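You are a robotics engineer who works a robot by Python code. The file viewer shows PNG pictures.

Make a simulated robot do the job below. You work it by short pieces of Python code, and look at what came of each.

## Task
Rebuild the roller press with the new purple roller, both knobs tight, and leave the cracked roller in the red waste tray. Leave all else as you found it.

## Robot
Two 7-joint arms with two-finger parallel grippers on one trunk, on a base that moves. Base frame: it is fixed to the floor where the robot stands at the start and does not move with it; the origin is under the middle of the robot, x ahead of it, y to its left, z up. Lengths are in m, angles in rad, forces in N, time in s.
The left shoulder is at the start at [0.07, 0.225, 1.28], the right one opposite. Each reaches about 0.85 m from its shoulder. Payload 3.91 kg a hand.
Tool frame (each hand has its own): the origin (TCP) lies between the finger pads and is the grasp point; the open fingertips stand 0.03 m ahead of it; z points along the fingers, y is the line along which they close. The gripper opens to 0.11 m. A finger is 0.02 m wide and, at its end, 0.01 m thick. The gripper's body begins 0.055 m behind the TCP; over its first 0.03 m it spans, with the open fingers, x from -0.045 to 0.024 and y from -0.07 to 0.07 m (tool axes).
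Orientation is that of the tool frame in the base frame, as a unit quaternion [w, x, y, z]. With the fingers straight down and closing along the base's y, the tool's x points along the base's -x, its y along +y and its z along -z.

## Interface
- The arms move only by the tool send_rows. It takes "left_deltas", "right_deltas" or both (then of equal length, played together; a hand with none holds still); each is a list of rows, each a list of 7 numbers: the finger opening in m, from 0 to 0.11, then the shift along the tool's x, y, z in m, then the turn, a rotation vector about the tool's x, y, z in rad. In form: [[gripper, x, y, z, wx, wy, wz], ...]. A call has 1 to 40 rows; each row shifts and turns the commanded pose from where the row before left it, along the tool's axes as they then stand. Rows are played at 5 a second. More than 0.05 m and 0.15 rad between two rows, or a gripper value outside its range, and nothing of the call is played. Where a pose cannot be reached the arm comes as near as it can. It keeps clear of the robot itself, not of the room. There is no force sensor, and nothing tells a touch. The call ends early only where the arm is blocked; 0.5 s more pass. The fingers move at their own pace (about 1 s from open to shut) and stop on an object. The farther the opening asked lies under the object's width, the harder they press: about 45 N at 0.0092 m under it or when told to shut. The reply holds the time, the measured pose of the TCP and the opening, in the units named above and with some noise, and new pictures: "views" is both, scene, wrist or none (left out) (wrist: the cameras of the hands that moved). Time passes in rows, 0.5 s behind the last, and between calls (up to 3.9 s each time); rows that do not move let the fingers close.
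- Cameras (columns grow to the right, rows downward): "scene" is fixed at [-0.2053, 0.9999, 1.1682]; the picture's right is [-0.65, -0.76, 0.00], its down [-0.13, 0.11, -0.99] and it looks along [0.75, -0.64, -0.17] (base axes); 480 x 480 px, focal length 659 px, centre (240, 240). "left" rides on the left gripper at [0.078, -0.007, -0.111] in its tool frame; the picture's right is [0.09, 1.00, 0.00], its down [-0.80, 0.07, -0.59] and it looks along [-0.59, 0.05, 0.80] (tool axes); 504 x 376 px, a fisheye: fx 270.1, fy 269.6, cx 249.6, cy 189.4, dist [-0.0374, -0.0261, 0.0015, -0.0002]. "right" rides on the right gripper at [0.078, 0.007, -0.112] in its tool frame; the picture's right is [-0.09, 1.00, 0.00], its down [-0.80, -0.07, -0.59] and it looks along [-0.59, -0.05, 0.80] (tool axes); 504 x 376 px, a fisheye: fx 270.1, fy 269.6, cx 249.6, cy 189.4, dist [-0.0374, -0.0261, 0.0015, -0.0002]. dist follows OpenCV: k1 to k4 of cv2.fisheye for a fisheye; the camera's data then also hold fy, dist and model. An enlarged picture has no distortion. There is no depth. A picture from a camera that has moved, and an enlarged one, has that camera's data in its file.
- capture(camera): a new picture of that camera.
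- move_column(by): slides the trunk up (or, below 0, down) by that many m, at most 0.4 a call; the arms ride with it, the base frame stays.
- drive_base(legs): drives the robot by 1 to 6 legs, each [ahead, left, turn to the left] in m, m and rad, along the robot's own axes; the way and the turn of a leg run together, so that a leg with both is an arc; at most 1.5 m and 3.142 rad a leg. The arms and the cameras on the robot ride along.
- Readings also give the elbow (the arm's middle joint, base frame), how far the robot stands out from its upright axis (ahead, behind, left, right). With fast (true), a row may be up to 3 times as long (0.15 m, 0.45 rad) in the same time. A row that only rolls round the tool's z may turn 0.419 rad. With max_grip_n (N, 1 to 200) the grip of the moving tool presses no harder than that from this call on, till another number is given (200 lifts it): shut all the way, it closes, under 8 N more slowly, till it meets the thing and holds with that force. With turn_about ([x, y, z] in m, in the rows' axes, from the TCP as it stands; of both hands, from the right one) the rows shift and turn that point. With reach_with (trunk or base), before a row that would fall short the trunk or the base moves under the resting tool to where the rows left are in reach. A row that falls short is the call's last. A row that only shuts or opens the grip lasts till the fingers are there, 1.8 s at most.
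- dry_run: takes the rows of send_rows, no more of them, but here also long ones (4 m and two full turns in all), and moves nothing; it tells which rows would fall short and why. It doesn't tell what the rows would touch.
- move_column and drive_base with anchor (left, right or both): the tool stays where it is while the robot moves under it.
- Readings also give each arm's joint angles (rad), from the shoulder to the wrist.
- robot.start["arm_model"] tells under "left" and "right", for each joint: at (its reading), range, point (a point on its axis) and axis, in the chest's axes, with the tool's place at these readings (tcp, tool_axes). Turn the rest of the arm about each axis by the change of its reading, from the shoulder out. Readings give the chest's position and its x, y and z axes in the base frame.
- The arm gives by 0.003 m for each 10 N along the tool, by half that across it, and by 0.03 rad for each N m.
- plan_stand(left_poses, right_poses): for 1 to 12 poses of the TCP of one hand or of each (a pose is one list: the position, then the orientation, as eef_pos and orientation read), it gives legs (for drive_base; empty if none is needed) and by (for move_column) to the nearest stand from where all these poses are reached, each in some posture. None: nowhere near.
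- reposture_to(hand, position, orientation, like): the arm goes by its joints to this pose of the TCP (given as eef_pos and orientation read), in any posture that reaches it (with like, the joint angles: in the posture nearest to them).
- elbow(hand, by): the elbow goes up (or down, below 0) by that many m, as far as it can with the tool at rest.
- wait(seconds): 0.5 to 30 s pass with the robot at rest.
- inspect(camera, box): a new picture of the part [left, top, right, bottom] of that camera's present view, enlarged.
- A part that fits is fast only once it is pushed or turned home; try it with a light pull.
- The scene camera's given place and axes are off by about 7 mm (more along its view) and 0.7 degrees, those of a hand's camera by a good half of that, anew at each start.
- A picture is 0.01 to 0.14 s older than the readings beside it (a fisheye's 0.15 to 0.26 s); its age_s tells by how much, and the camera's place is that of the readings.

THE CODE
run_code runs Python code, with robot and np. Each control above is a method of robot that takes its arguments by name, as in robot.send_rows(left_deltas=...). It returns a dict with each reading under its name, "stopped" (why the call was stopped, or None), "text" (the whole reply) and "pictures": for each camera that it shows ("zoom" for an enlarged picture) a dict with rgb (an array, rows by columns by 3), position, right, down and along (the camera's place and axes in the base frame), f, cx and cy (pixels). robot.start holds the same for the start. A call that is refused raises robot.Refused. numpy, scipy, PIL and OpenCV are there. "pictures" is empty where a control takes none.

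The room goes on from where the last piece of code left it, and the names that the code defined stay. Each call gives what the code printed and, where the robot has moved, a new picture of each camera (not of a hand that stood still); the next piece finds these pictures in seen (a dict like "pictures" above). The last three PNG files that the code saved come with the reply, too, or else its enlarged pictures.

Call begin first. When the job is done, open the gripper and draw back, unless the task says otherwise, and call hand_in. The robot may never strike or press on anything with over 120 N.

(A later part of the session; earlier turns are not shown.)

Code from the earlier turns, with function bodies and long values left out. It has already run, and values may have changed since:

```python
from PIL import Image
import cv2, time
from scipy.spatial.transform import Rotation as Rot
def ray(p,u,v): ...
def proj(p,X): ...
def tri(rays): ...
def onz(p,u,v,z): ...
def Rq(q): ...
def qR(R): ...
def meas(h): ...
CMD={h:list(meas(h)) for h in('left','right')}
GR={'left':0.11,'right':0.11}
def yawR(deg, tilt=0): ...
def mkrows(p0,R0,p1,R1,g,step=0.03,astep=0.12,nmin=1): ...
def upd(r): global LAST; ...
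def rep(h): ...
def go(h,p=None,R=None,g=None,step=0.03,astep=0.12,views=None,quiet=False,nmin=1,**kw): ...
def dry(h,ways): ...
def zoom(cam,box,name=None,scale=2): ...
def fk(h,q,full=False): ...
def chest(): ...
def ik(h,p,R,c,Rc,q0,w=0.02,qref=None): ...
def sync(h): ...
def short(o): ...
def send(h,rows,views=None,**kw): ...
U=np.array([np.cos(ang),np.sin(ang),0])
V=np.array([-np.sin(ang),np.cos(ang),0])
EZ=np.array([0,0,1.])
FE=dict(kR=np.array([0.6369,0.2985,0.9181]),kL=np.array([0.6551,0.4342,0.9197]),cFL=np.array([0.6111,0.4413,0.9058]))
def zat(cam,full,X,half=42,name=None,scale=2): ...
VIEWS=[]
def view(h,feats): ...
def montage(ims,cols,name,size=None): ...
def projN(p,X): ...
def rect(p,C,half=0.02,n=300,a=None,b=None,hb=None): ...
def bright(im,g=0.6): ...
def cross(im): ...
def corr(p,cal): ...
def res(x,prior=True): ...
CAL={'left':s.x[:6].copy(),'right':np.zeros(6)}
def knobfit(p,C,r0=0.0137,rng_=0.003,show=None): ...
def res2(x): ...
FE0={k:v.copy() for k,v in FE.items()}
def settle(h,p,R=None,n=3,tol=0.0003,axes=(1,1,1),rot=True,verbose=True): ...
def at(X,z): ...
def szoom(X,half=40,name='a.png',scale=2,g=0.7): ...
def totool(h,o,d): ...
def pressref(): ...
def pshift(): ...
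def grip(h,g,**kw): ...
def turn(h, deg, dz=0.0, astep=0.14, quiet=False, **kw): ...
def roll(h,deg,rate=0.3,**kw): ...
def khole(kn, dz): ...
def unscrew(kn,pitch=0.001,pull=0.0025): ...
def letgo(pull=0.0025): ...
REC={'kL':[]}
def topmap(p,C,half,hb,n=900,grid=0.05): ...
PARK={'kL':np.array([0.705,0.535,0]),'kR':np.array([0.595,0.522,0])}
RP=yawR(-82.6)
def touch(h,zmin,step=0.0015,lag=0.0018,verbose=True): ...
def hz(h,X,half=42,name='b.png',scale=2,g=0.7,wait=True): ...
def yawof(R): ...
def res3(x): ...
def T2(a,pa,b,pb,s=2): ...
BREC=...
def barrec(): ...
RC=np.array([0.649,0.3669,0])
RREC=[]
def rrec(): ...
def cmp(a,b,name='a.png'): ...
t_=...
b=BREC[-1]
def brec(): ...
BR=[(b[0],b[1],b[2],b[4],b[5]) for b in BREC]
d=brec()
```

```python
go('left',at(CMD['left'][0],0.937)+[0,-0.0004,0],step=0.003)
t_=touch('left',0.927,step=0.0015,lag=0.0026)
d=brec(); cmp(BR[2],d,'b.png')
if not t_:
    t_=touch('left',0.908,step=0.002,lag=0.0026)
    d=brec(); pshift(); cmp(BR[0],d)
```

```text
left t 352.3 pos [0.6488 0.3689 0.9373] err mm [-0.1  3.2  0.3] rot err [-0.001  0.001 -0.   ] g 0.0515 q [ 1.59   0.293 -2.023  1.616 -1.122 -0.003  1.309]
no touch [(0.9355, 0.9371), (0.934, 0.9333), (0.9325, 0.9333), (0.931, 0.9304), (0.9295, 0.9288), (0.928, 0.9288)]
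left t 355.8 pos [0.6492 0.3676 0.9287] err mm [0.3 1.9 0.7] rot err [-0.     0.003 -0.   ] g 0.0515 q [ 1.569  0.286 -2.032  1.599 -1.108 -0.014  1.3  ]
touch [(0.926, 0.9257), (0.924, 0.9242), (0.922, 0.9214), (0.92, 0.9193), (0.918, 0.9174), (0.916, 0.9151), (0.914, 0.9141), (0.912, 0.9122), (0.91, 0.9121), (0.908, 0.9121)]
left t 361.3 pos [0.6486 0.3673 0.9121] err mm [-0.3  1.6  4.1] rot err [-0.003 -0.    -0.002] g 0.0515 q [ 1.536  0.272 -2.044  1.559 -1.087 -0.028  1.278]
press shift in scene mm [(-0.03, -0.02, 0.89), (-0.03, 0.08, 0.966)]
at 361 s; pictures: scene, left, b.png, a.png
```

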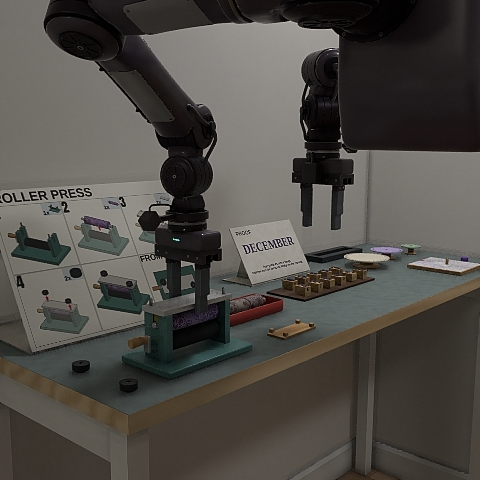

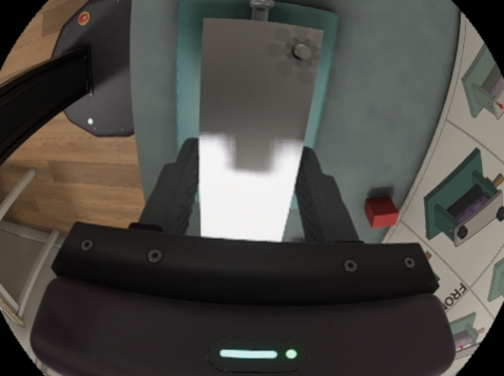

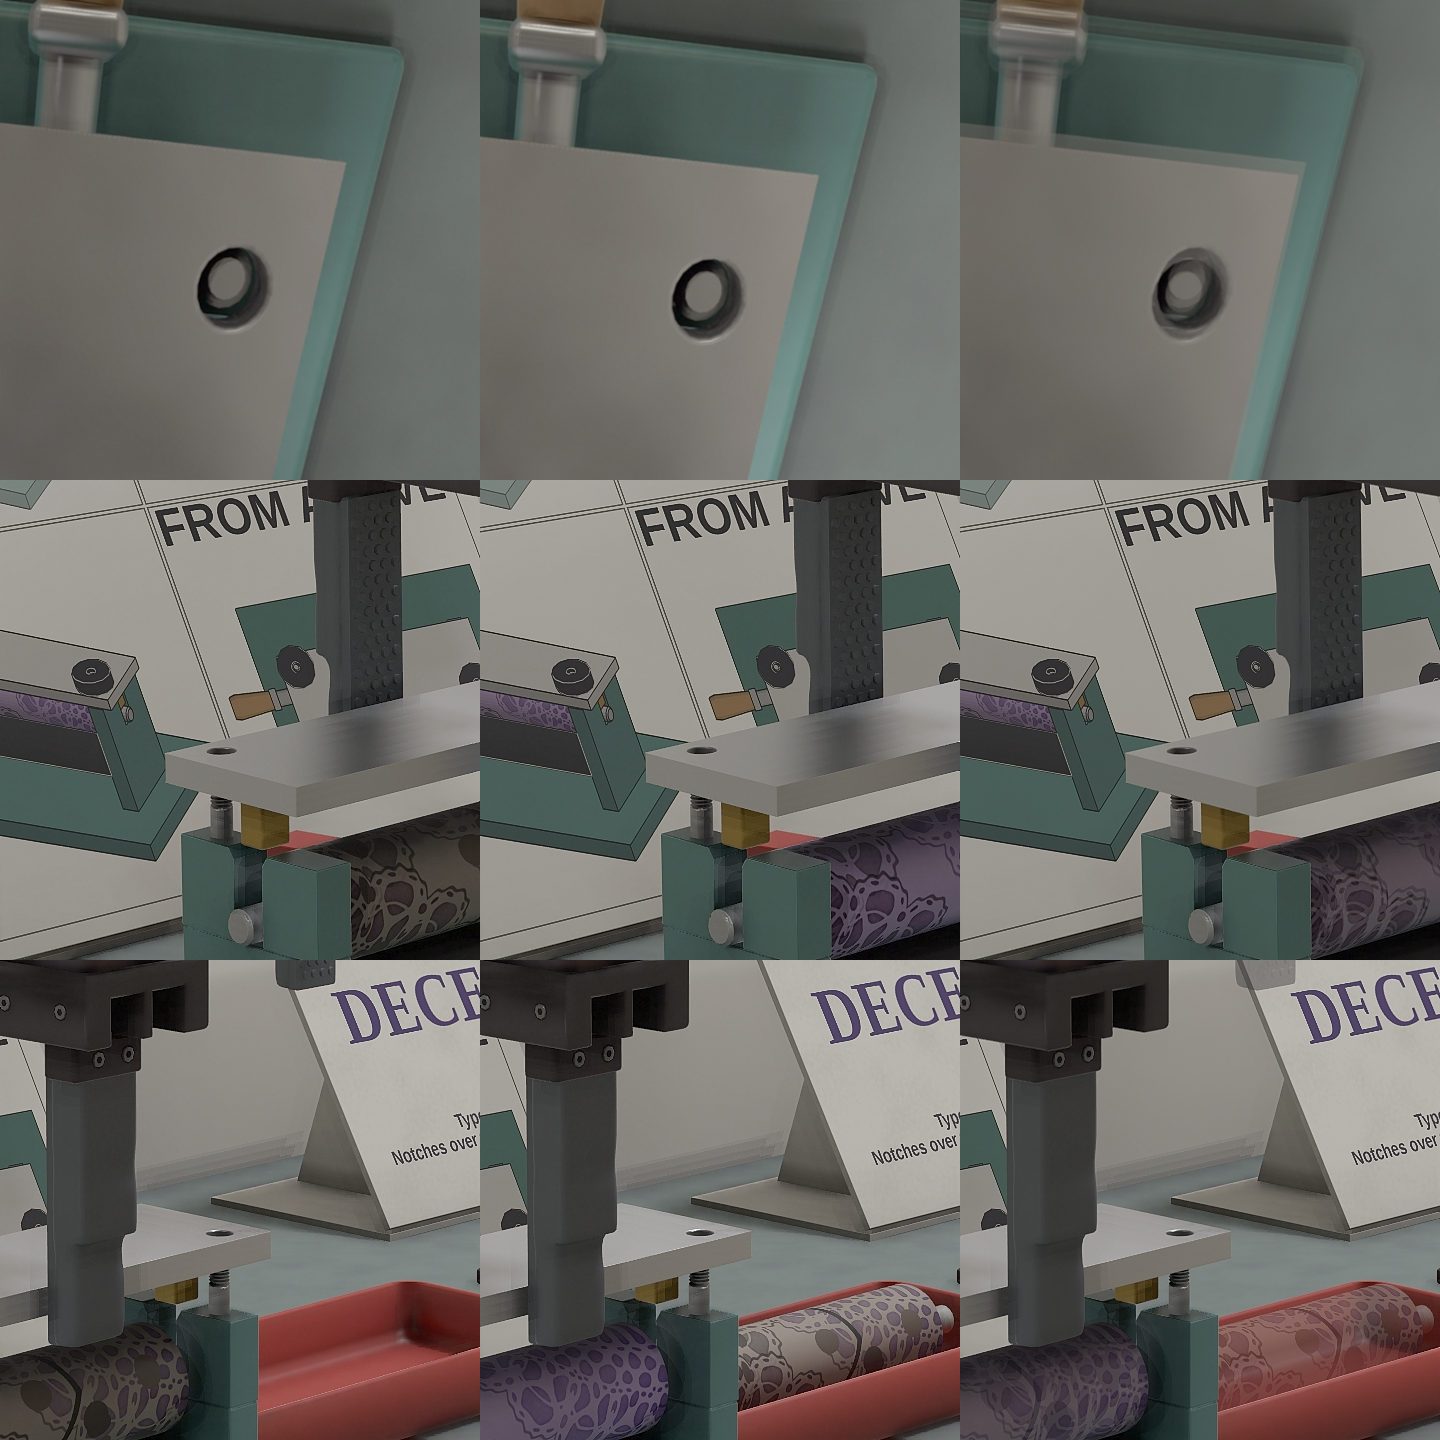

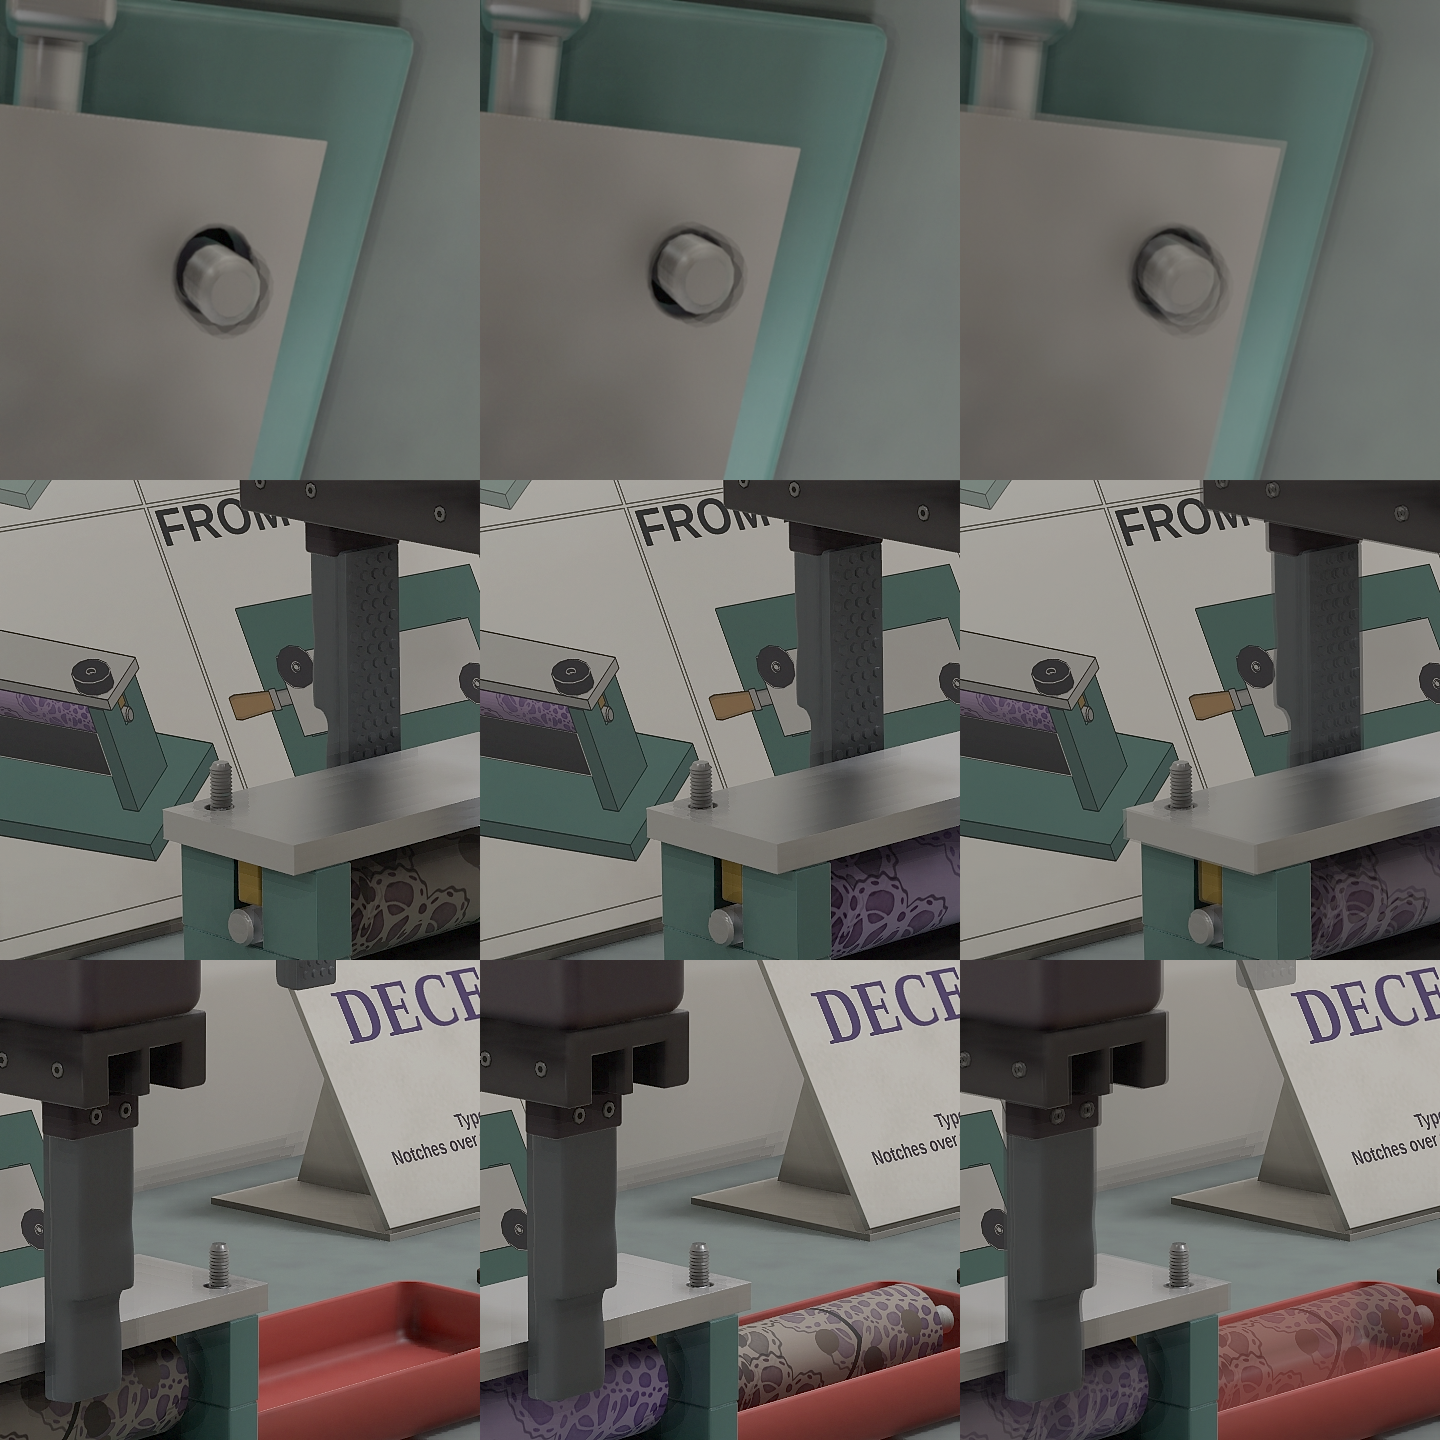

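```python
go('left',at(CMD['left'][0],0.912)+[0,0.0005,0],nmin=2,quiet=True)
grip('left',0.075); upd(robot.wait(seconds=0.5))
go('left',at(CMD['left'][0],0.985),step=0.015)
from scipy.ndimage import map_coordinates as mc
from scipy.optimize import minimize
def knobfit2(p,C,r0=0.0129,rng_=0.0032,show=None):
    n=440;half=0.022;sc_=n/2/half
    im=rect(p,C,half,n); g=cv2.GaussianBlur(np.log(im.astype(np.float32).mean(2)+5),(0,0),1.2)
    k=np.repeat(np.arange(12),7); t=np.tile(np.linspace(-0.2,0.2,7),12)
    def score(x):
        cx,cy,r,ph=x; a=ph+k*np.pi/6
        f=lambda rr: mc(g,[n/2-.5+sc_*(cy+rr*np.sin(a)+r*t*np.cos(a)),n/2-.5+sc_*(cx+rr*np.cos(a)-r*t*np.sin(a))],order=1,mode='nearest')
        return np.mean(np.tanh(3*np.maximum(f(r-0.0002)-f(r+0.0002),-0.05)))
    best=max((score((cx,cy,r,ph)),cx,cy,r,ph) for cx in np.arange(-rng_,rng_+1e-6,0.0004) for cy in np.arange(-rng_,rng_+1e-6,0.0004) for ph in np.arange(0,np.pi/6,np.pi/24) for r in (r0-0.0003,r0,r0+0.0003))
    S=np.array([1e-3,1e-3,1e-3,0.2]); x0=np.array(best[1:])/S
    o=minimize(lambda y:-score(y*S),x0,method='Nelder-Mead',options=dict(initial_simplex=np.vstack([x0,x0+0.2*np.eye(4)]),xatol=0.005,fatol=1e-6)); x=o.x*S
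    if show is not None:
        im=bright(im).copy(); rr=x[2]/np.cos(np.pi/12)
        for aa in x[3]+np.pi/12+np.arange(12)*np.pi/6: cv2.circle(im,(int(n/2+sc_*(x[0]+rr*np.cos(aa))),int(n/2+sc_*(x[1]+rr*np.sin(aa)))),3,(255,0,0),-1)
        show.append(cross(im))
    return np.array(C)-V*x[0]-U*x[1],x[2],np.degrees(x[3])%30,-o.fun
sh=[]
for i in (10,11,12,13): print('ref',knobfit2(corr(VIEWS[i]['z']['kR' if i<12 else 'kL'],CAL['left']),FE0['kR' if i<12 else 'kL'],rng_=0.0012))
go('left',at(PARK['kL'],0.985),RP,g=0.045)
go('left',at(PARK['kL'],0.86)+[0,-0.001,0],RP,step=0.02)
z=hz('left',at(PARK['kL'],0.82),42,name=None); f=knobfit2(z,at(PARK['kL'],0.8196),show=sh); print(f); montage(sh,1,'a.png')
```

```text
left t 364.7 pos [0.6477 0.3676 0.9841] err mm [-1.2  1.4 -0.9] rot err [-0.001  0.001 -0.   ] g 0.0756 q [ 1.698  0.321 -1.983  1.698 -1.187  0.072  1.358]
ref (array([0.6401, 0.299 , 0.9196]), np.float64(0.012913507556745373), np.float64(9.215131694284066), np.float64(0.9749263525009155))
ref (array([0.6399, 0.2993, 0.9196]), np.float64(0.012919532005636537), np.float64(9.487159406778256), np.float64(0.6883946061134338))
ref (array([0.6581, 0.4345, 0.9196]), np.float64(0.012969376787437545), np.float64(9.458485767911007), np.float64(0.617546796798706))
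ref (array([0.6574, 0.4344, 0.9196]), np.float64(0.012887199252616948), np.float64(9.537030167168377), np.float64(0.9663172960281372))
left t 366.4 pos [0.7035 0.5369 0.9851] err mm [-1.5  1.9  0.1] rot err [-0.005  0.004 -0.003] g 0.0452 q [ 1.754  0.614 -2.108  1.529 -1.145  0.169  0.904]
left t 368.3 pos [0.7036 0.5353 0.8607] err mm [-1.4  1.3  0.7] rot err [-0.002  0.004 -0.003] g 0.0452 q [ 1.513  0.49  -2.203  1.309 -0.92   0.11   0.867]
(array([0.7038, 0.5354, 0.8196]), np.float64(0.013041342474857576), np.float64(22.472041842923897), np.float64(0.9859031438827515))
at 369 s; pictures: scene, left, a.png
```

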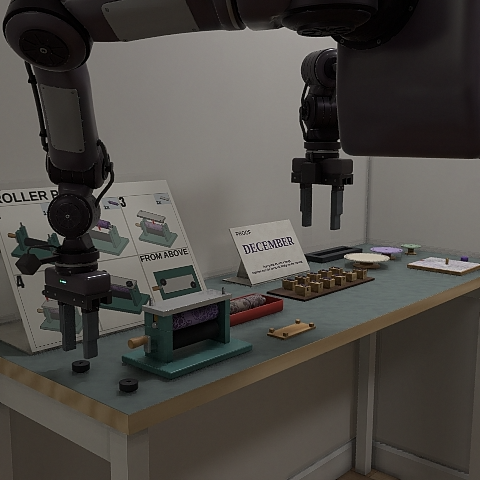

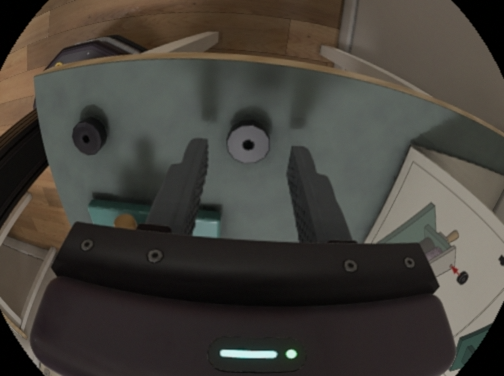

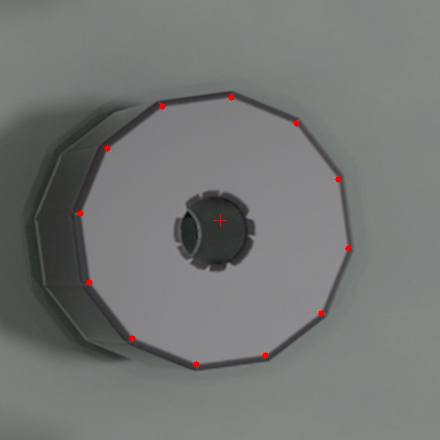

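```python
def inhand(z,pose,zt=0.0114,show=None):
    pm,Rm=pose; C=pm+Rm.apply([0,0,zt]); X,r_,ph,s_=knobfit2(z,C,show=show,rng_=0.0024)
    return np.round(Rm.inv().apply(X-pm)*1000,2),round(r_*1000,2),round(ph,1),round(s_,2)
for kn in('kL','kR'): print(kn,'as taken off',inhand(REC[kn][-1][2],REC[kn][-1][0]))
FE['pL']=np.array([0.7039,0.5356,0.8196])
go('left',at(FE['pL'],0.8318)+[0.0012,-0.0012,0],RP,step=0.008)
z=hz('left',FE['pL'],42,name=None); print('before',inhand(z,meas('left')))
zs=szoom(at(PARK['kL'],0.815))
```

```text
kL as taken off (array([ 0.09,  0.5 , 11.4 ]), np.float64(12.71), np.float64(0.5), np.float64(0.39))
kR as taken off (array([ 2.54,  0.51, 11.41]), np.float64(12.62), np.float64(2.5), np.float64(0.58))
left t 370.0 pos [0.7045 0.5362 0.8317] err mm [-0.6  1.8 -0.1] rot err [-0.002  0.004 -0.003] g 0.0452 q [ 1.443  0.454 -2.208  1.223 -0.878  0.11   0.843]
before (array([-0.38, -0.68, 11.4 ]), np.float64(12.9), np.float64(22.1), np.float64(0.97))
at 370 s; pictures: scene, left, a.png
```

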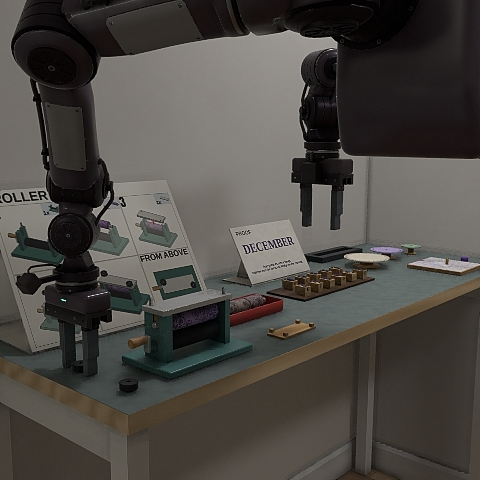

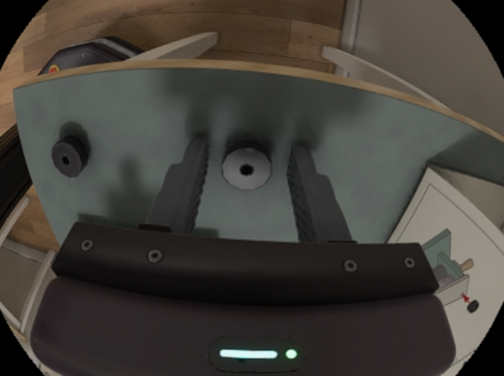

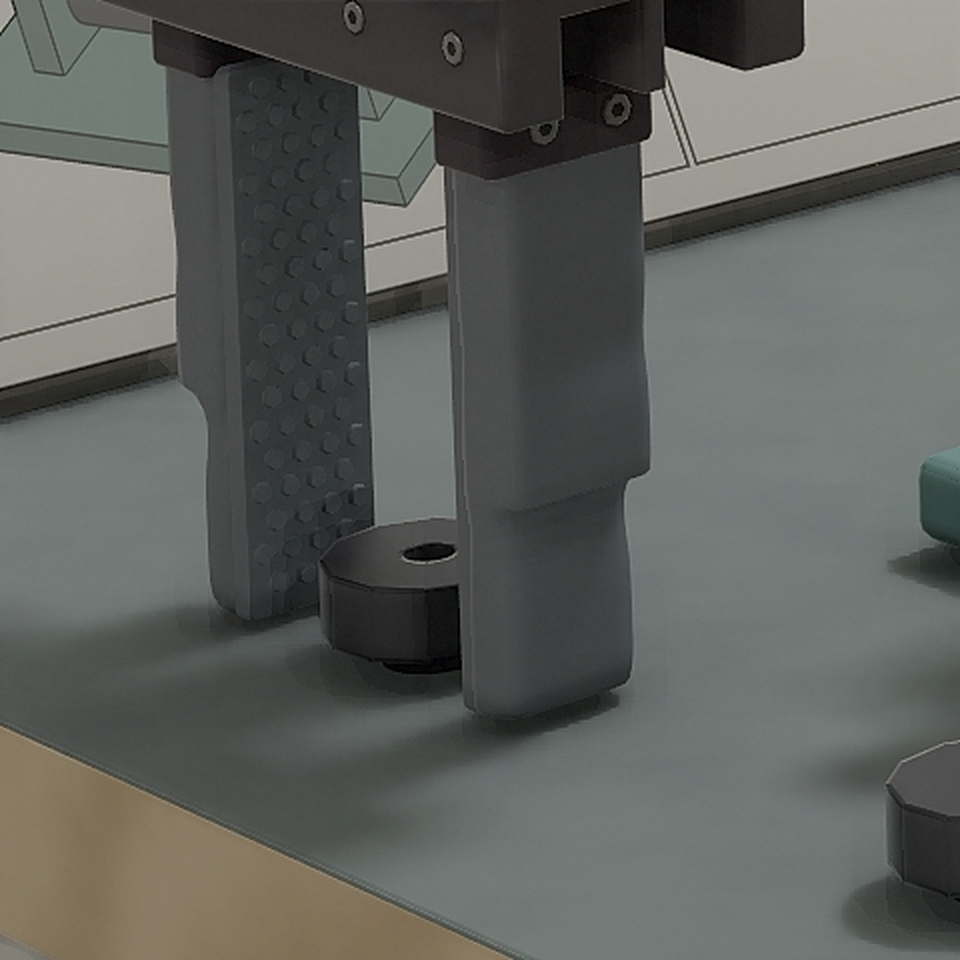

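```python
grip('left',0.0,max_grip_n=12); rep('left'); grip('left',0.0,max_grip_n=25)
go('left',CMD['left'][0]+[0,0,0.012],step=0.004,quiet=True)
z=hz('left',meas('left')[0]-[0,0,0.0114],42,name=None); print('held',inhand(z,meas('left')))
go('left',at(CMD['left'][0],0.975),step=0.025,quiet=True)
BIAS=np.array([0.0008,-0.0012,0])
go('left',at(FE['kL'],0.975)+BIAS,yawR(-22.6))
go('left',at(FE['kL'],0.975)+BIAS,yawR(27.4))
go('left',at(FE['kL'],0.9631)+BIAS,step=0.005)
z=hz('left',FE['kL'],50,name=None); zs=szoom(FE['kL']+[0,0,-0.005],name=None)
r0=REC['kL'][-1]; print(r0[0][0])
montage([bright(r0[2]['rgb'],0.7),bright(z['rgb'],0.7),bright(r0[1]['rgb'],0.7),bright(zs['rgb'],0.7)],2,'a.png',(600,600))
```

```text
left t 372.2 pos [0.7045 0.5365 0.8318] err mm [-0.6  2.1  0. ] rot err [ 0.001  0.002 -0.002] g 0.0268 q [ 1.443  0.456 -2.206  1.227 -0.876  0.105  0.843]
held (array([-2.33, -0.71, 11.4 ]), np.float64(12.89), np.float64(21.8), np.float64(0.97))
left t 377.9 pos [0.6583 0.435  0.9751] err mm [-0.2  1.7  0.1] rot err [ 0.001  0.006 -0.002] g 0.0269 q [ 1.611  0.522 -1.894  1.696 -1.267 -0.002  2.213]
left t 380.6 pos [0.6584 0.4347 0.9752] err mm [-0.1  1.4  0.2] rot err [ 0.001  0.002 -0.002] g 0.0269 q [ 1.433  0.552 -1.644  1.665 -1.435 -0.131  3.026]
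left t 381.5 pos [0.6577 0.435  0.9628] err mm [-0.8  1.7 -0.3] rot err [-0.001  0.004 -0.002] g 0.0269 q [ 1.417  0.546 -1.674  1.646 -1.396 -0.145  3.012]
[0.6567 0.4349 0.9631]
at 382 s; pictures: scene, left, a.png
```

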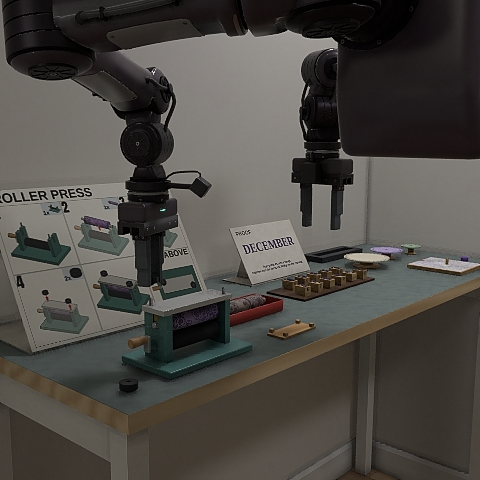

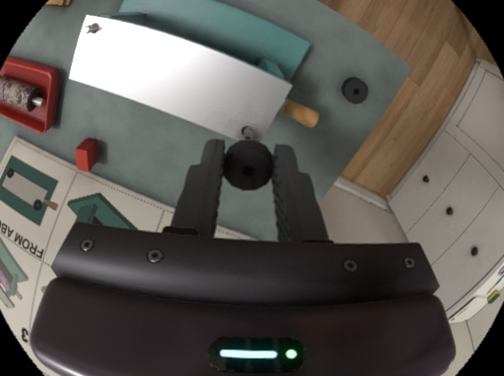

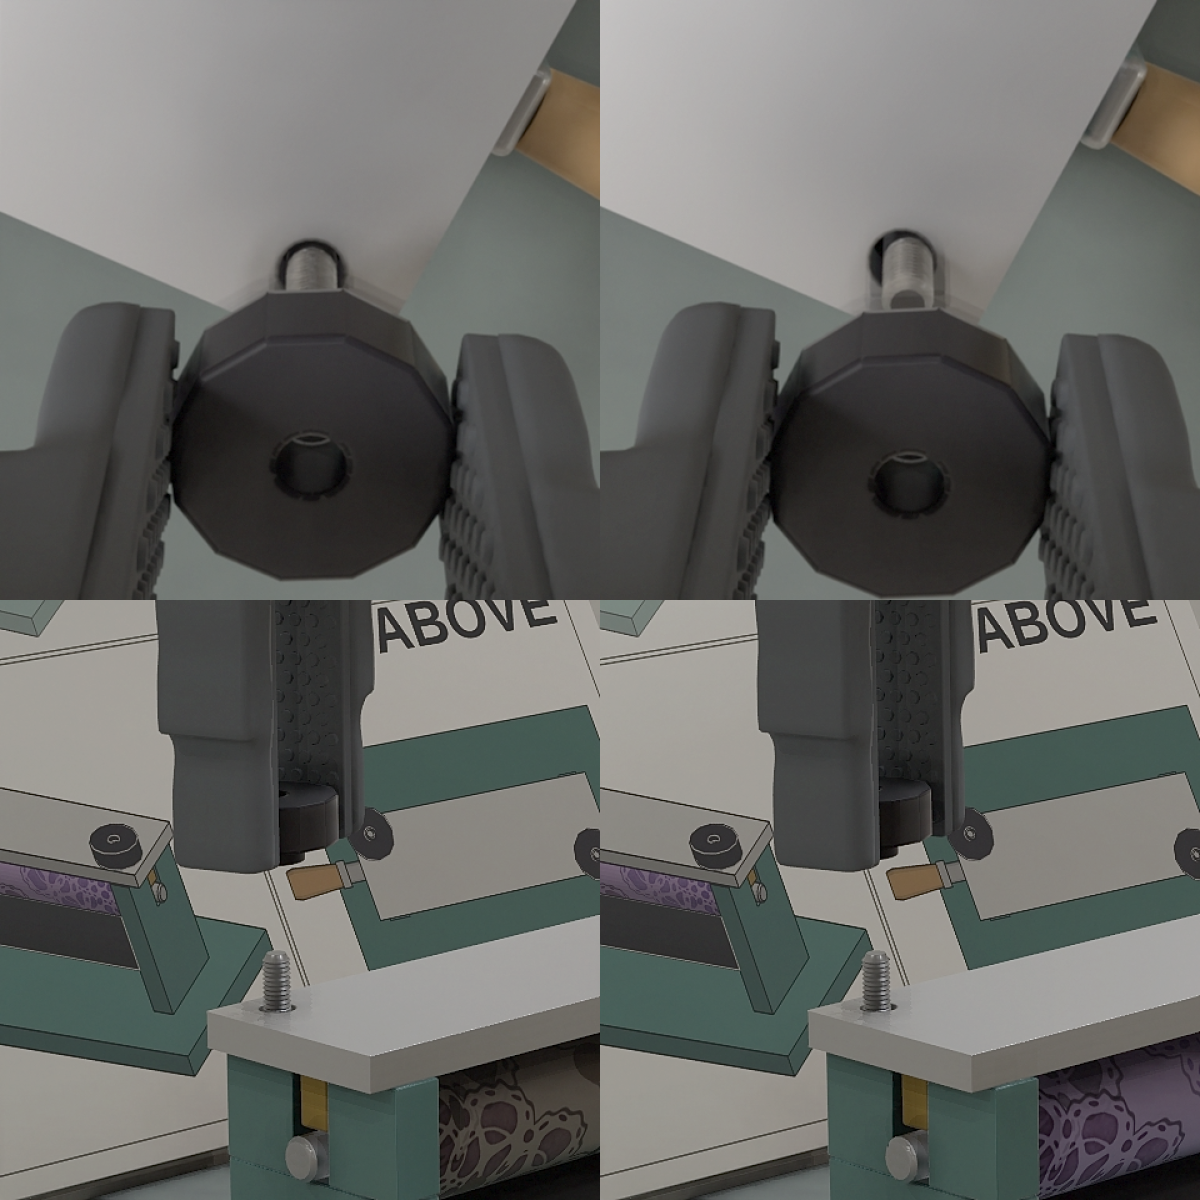

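```python
OFFK=np.array([-0.0018,0,0]); RS=yawR(12.4)
STUD={'kL':np.array([0.6574,0.4343,0]),'kR':np.array([0.6398,0.2992,0])}
go('left',at(STUD['kL'],0.9631)-RS.apply(OFFK)+BIAS*[0.6,1,0],RS)
go('left',at(CMD['left'][0],0.9475),step=0.004)
print('knob at',meas('left')[0]+RS.apply(OFFK))
z=hz('left',FE['kL'],50); zs=szoom(FE['kL']+[0,0,-0.005],name=None)
Image.fromarray(bright(zs['rgb'],0.6)[130:370,110:350]).resize((960,960),Image.LANCZOS).save('a.png')
```

```text
left t 382.9 pos [0.6557 0.4356 0.9624] err mm [-0.4  2.9 -0.7] rot err [0.002 0.004 0.002] g 0.0269 q [ 1.513  0.541 -1.78   1.682 -1.339 -0.077  2.796]
left t 384.3 pos [0.6542 0.4344 0.9474] err mm [-1.9  1.7 -0.1] rot err [0.002 0.004 0.004] g 0.0268 q [ 1.482  0.531 -1.792  1.656 -1.311 -0.099  2.782]
knob at [0.656  0.4348 0.9474]
at 385 s; pictures: scene, left, b.png, a.png
```

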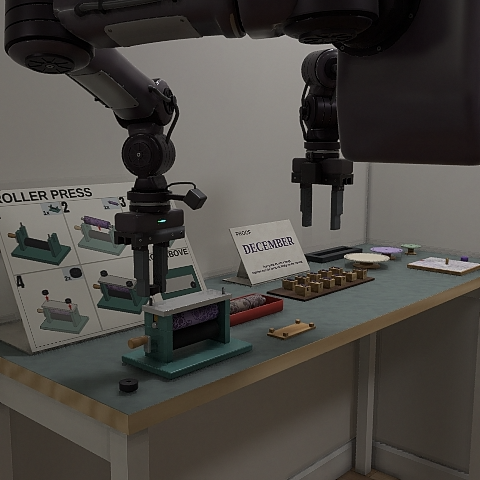

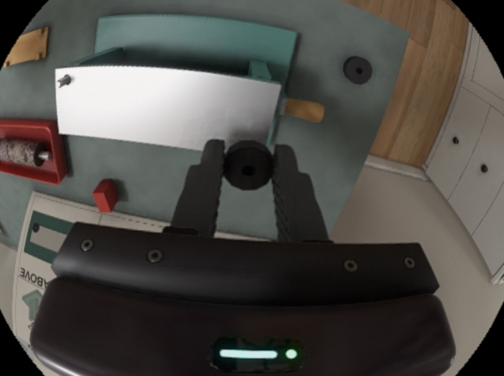

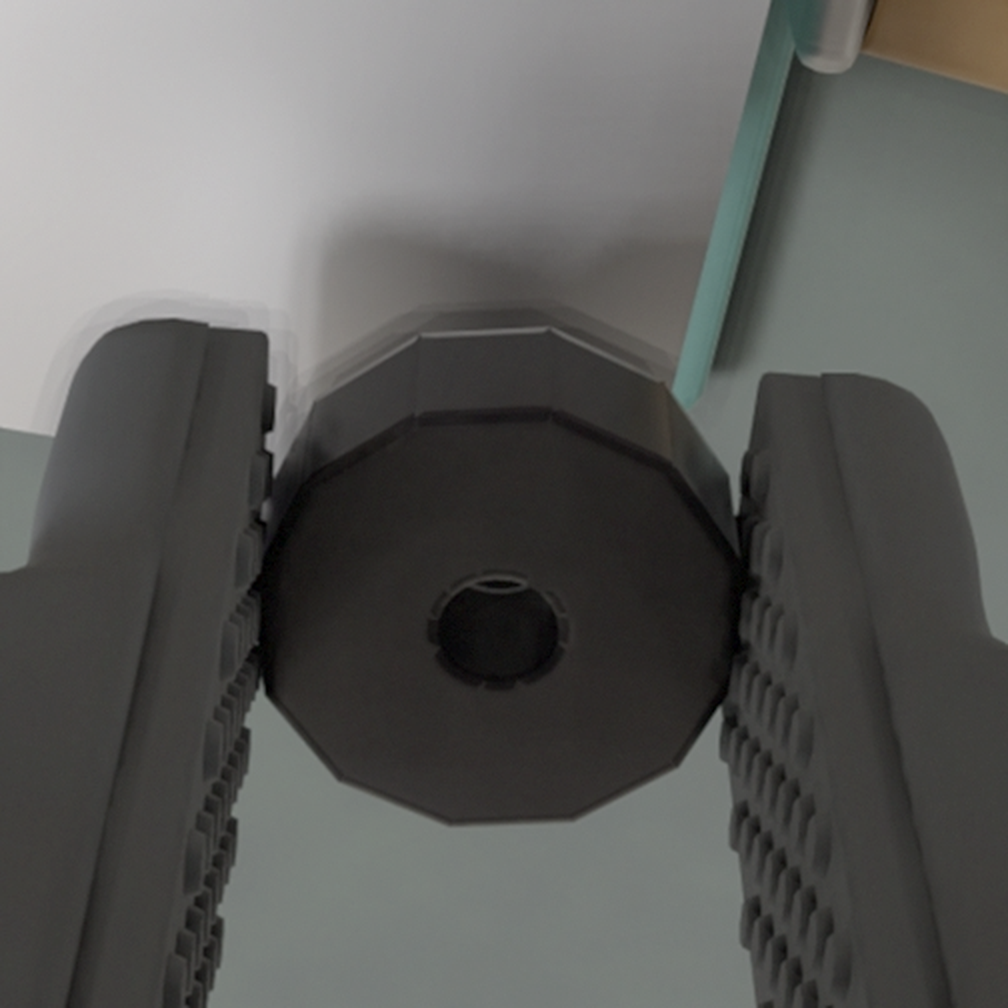

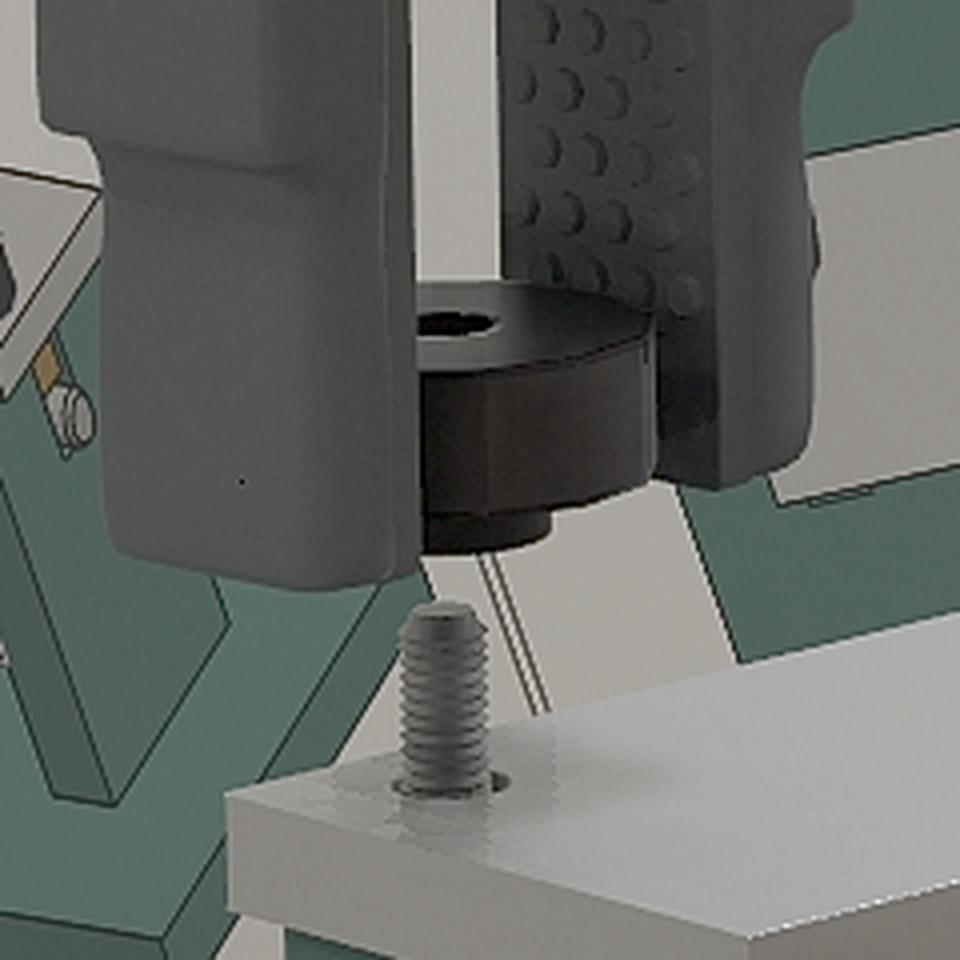

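```python
go('left',CMD['left'][0]+[0.0007,-0.0004,-0.003],nmin=2); print('knob at',meas('left')[0]+RS.apply(OFFK))
def kview(kn,name='a.png'):
    zs=szoom(FE[kn]+[0,0,-0.005],name=None); im=bright(zs['rgb'],0.6)[130:370,110:350]
    if name: Image.fromarray(im).resize((960,960),Image.LANCZOS).save(name)
    return im
t_=touch('left',0.929,step=0.0012,lag=0.002); rep('left'); print('knob at',meas('left')[0]+RS.apply(OFFK))
kview('kL'); z=hz('left',FE['kL'],50)
```

```text
left t 385.5 pos [0.6572 0.4351 0.9436] err mm [ 0.4  2.8 -0.9] rot err [0.002 0.004 0.004] g 0.0268 q [ 1.477  0.527 -1.796  1.646 -1.306 -0.101  2.775]
knob at [0.659  0.4355 0.9436]
touch [(0.9433, 0.9444), (0.9421, 0.9423), (0.9409, 0.94), (0.9397, 0.9409), (0.9385, 0.9385), (0.9373, 0.9374), (0.9361, 0.9359), (0.9349, 0.9358), (0.9337, 0.9341), (0.9325, 0.9341), (0.9313, 0.9341)]
left t 391.0 pos [0.6556 0.4337 0.9341] err mm [-1.2  1.4  2.8] rot err [0.002 0.002 0.004] g 0.0268 q [ 1.457  0.52  -1.803  1.63  -1.288 -0.117  2.765]
knob at [0.6574 0.4341 0.9341]
at 392 s; pictures: scene, left, a.png, b.png
```

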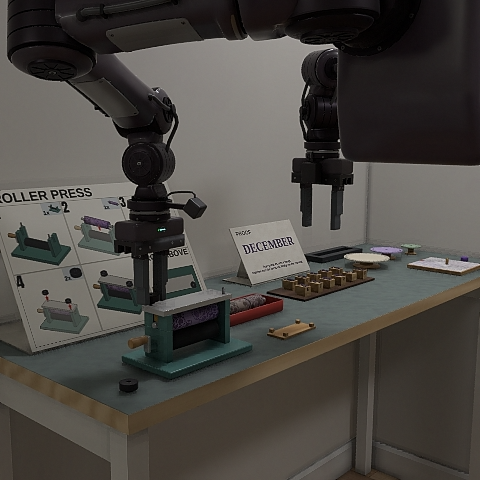

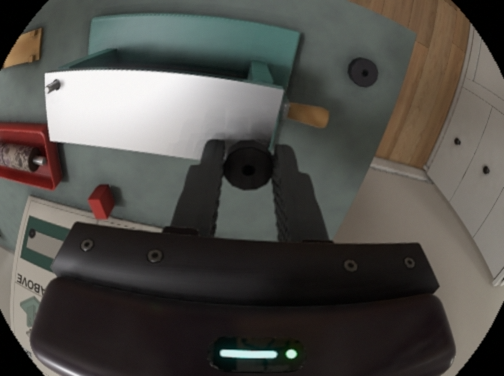

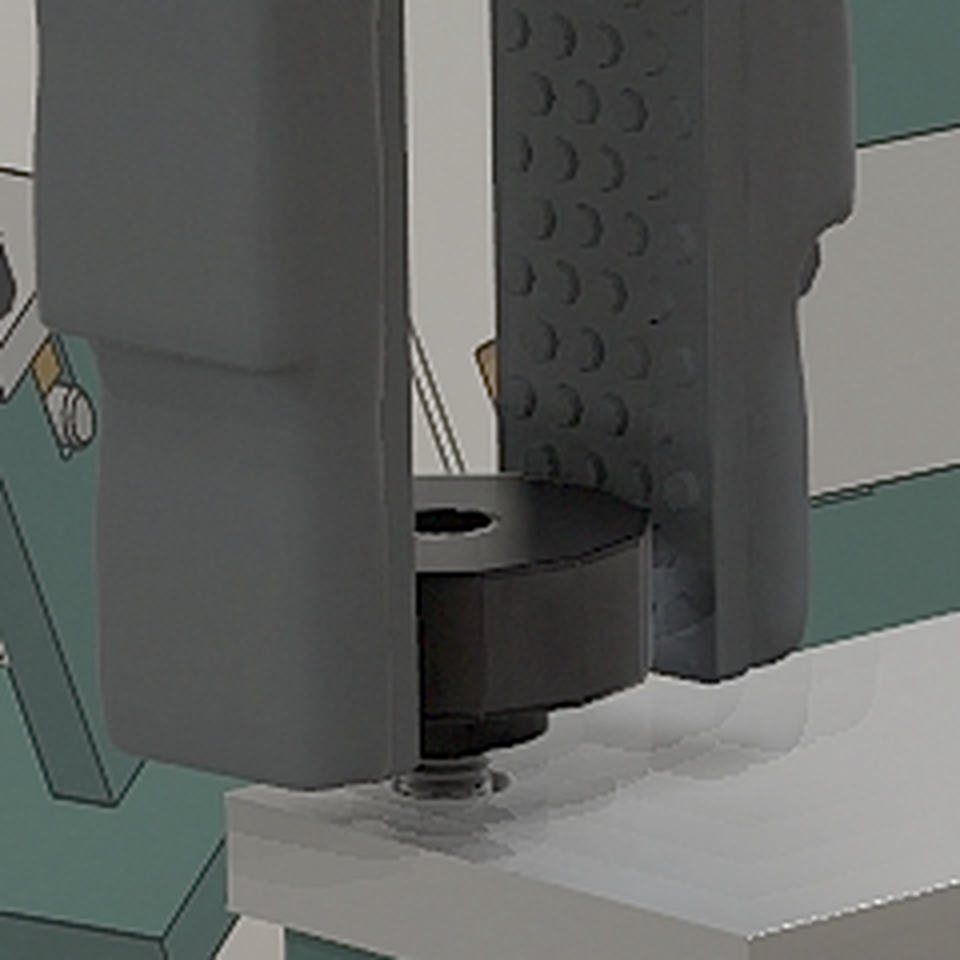

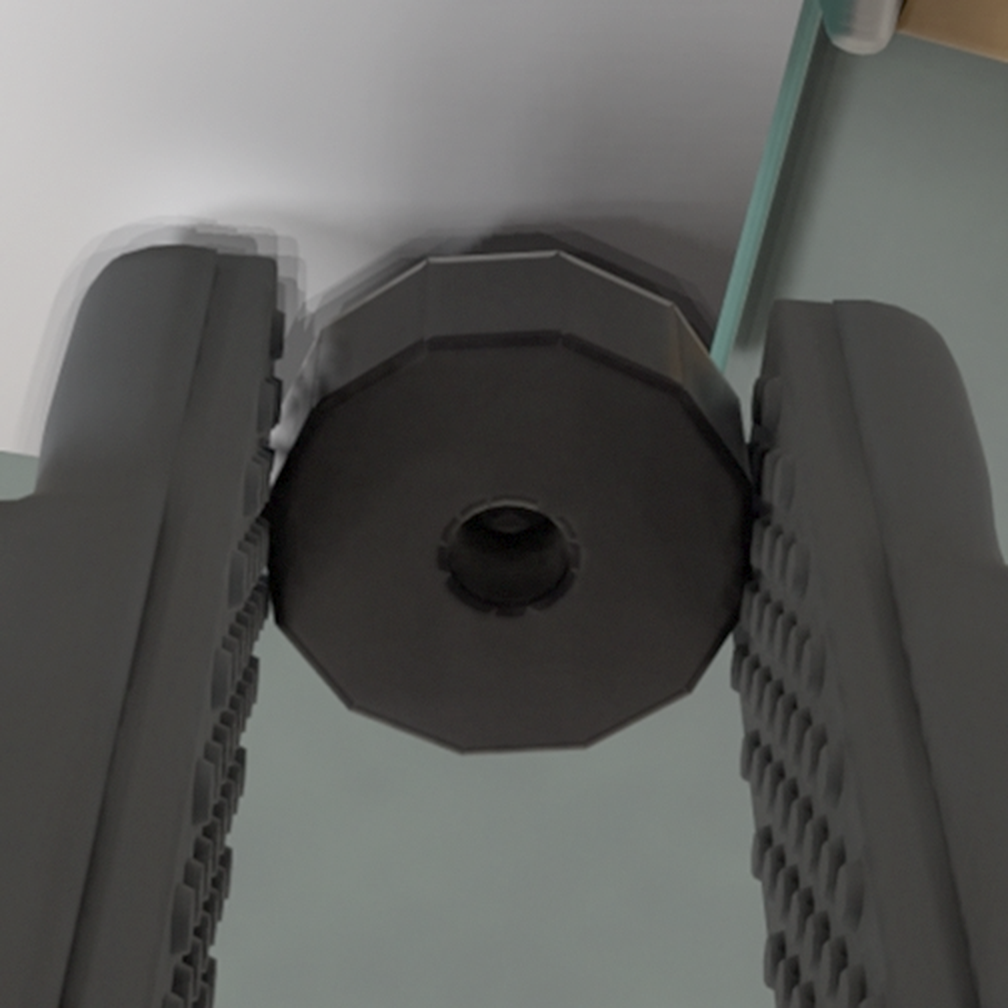

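```python
def turn_off(h,deg,off,dz=0.0,astep=0.14):
    n=max(1,int(np.ceil(abs(np.radians(deg))/astep))); p,R=CMD[h]; C=p+R.apply(off); rows=[]
    for i in range(1,n+1):
        R1=Rot.from_euler('z',deg*i/n,degrees=True)*CMD[h][1]; p1=C+EZ*dz*i/n-R1.apply(off)
        rows+=mkrows(p,R,p1,R1,GR[h],1,1); p,R=p1,R1
    send(h,rows); rep(h)
PR0=pressref()
go('left',CMD['left'][0]+[-0.0004,0.0003,0.0008],nmin=2)
ims=[kview('kL',None)]
for k in range(3):
    turn_off('left',-100,OFFK,dz=-0.0003); ims.append(kview('kL',None)); pshift()
b=meas('left')[0]
go('left',at(CMD['left'][0],b[2]+0.0025),nmin=2); print('rise mm',(meas('left')[0][2]-b[2])*1000); ims.append(kview('kL',None))
go('left',at(CMD['left'][0],b[2]-0.0003),nmin=2)
montage(ims,5,'a.png',(360,360)); z=hz('left',FE['kL'],50)
```

```text
left t 392.2 pos [0.6556 0.4337 0.9341] err mm [-0.8  1.1  2. ] rot err [0.002 0.002 0.004] g 0.0268 q [ 1.457  0.522 -1.803  1.632 -1.288 -0.119  2.765]
left t 395.2 pos [0.6573 0.4339 0.9347] err mm [-0.8 -0.9  2.9] rot err [-0.004  0.001  0.009] g 0.0268 q [ 1.62   0.471 -2.044  1.655 -1.114  0.007  1.094]
press shift in scene mm [(0.01, -0.02, 0.999), (0.01, -0.01, 1.0)]
left t 398.2 pos [0.6589 0.4337 0.9343] err mm [-1.1  0.9  2.8] rot err [0.    0.002 0.005] g 0.0264 q [ 1.742  0.391 -2.224  1.672 -0.972  0.099 -0.569]
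press shift in scene mm [(0.02, 0.0, 0.999), (0.02, 0.0, 1.0)]
left t 401.1 pos [0.6575 0.4333 0.9331] err mm [-0.1  2.   1.9] rot err [0.004 0.001 0.001] g 0.0264 q [ 1.733  0.386 -2.229  1.674 -0.965  0.087 -2.313]
press shift in scene mm [(0.0, -0.01, 0.998), (0.01, 0.01, 1.0)]
left t 401.7 pos [0.6575 0.4333 0.9331] err mm [-0.1  2.  -2.5] rot err [0.004 0.001 0.001] g 0.0264 q [ 1.737  0.389 -2.229  1.681 -0.965  0.084 -2.309]
rise mm 0.0
left t 402.3 pos [0.6575 0.4333 0.9331] err mm [-0.1  2.   0.3] rot err [0.004 0.001 0.001] g 0.0264 q [ 1.733  0.386 -2.229  1.674 -0.967  0.087 -2.313]
at 403 s; pictures: scene, left, a.png, b.png
```

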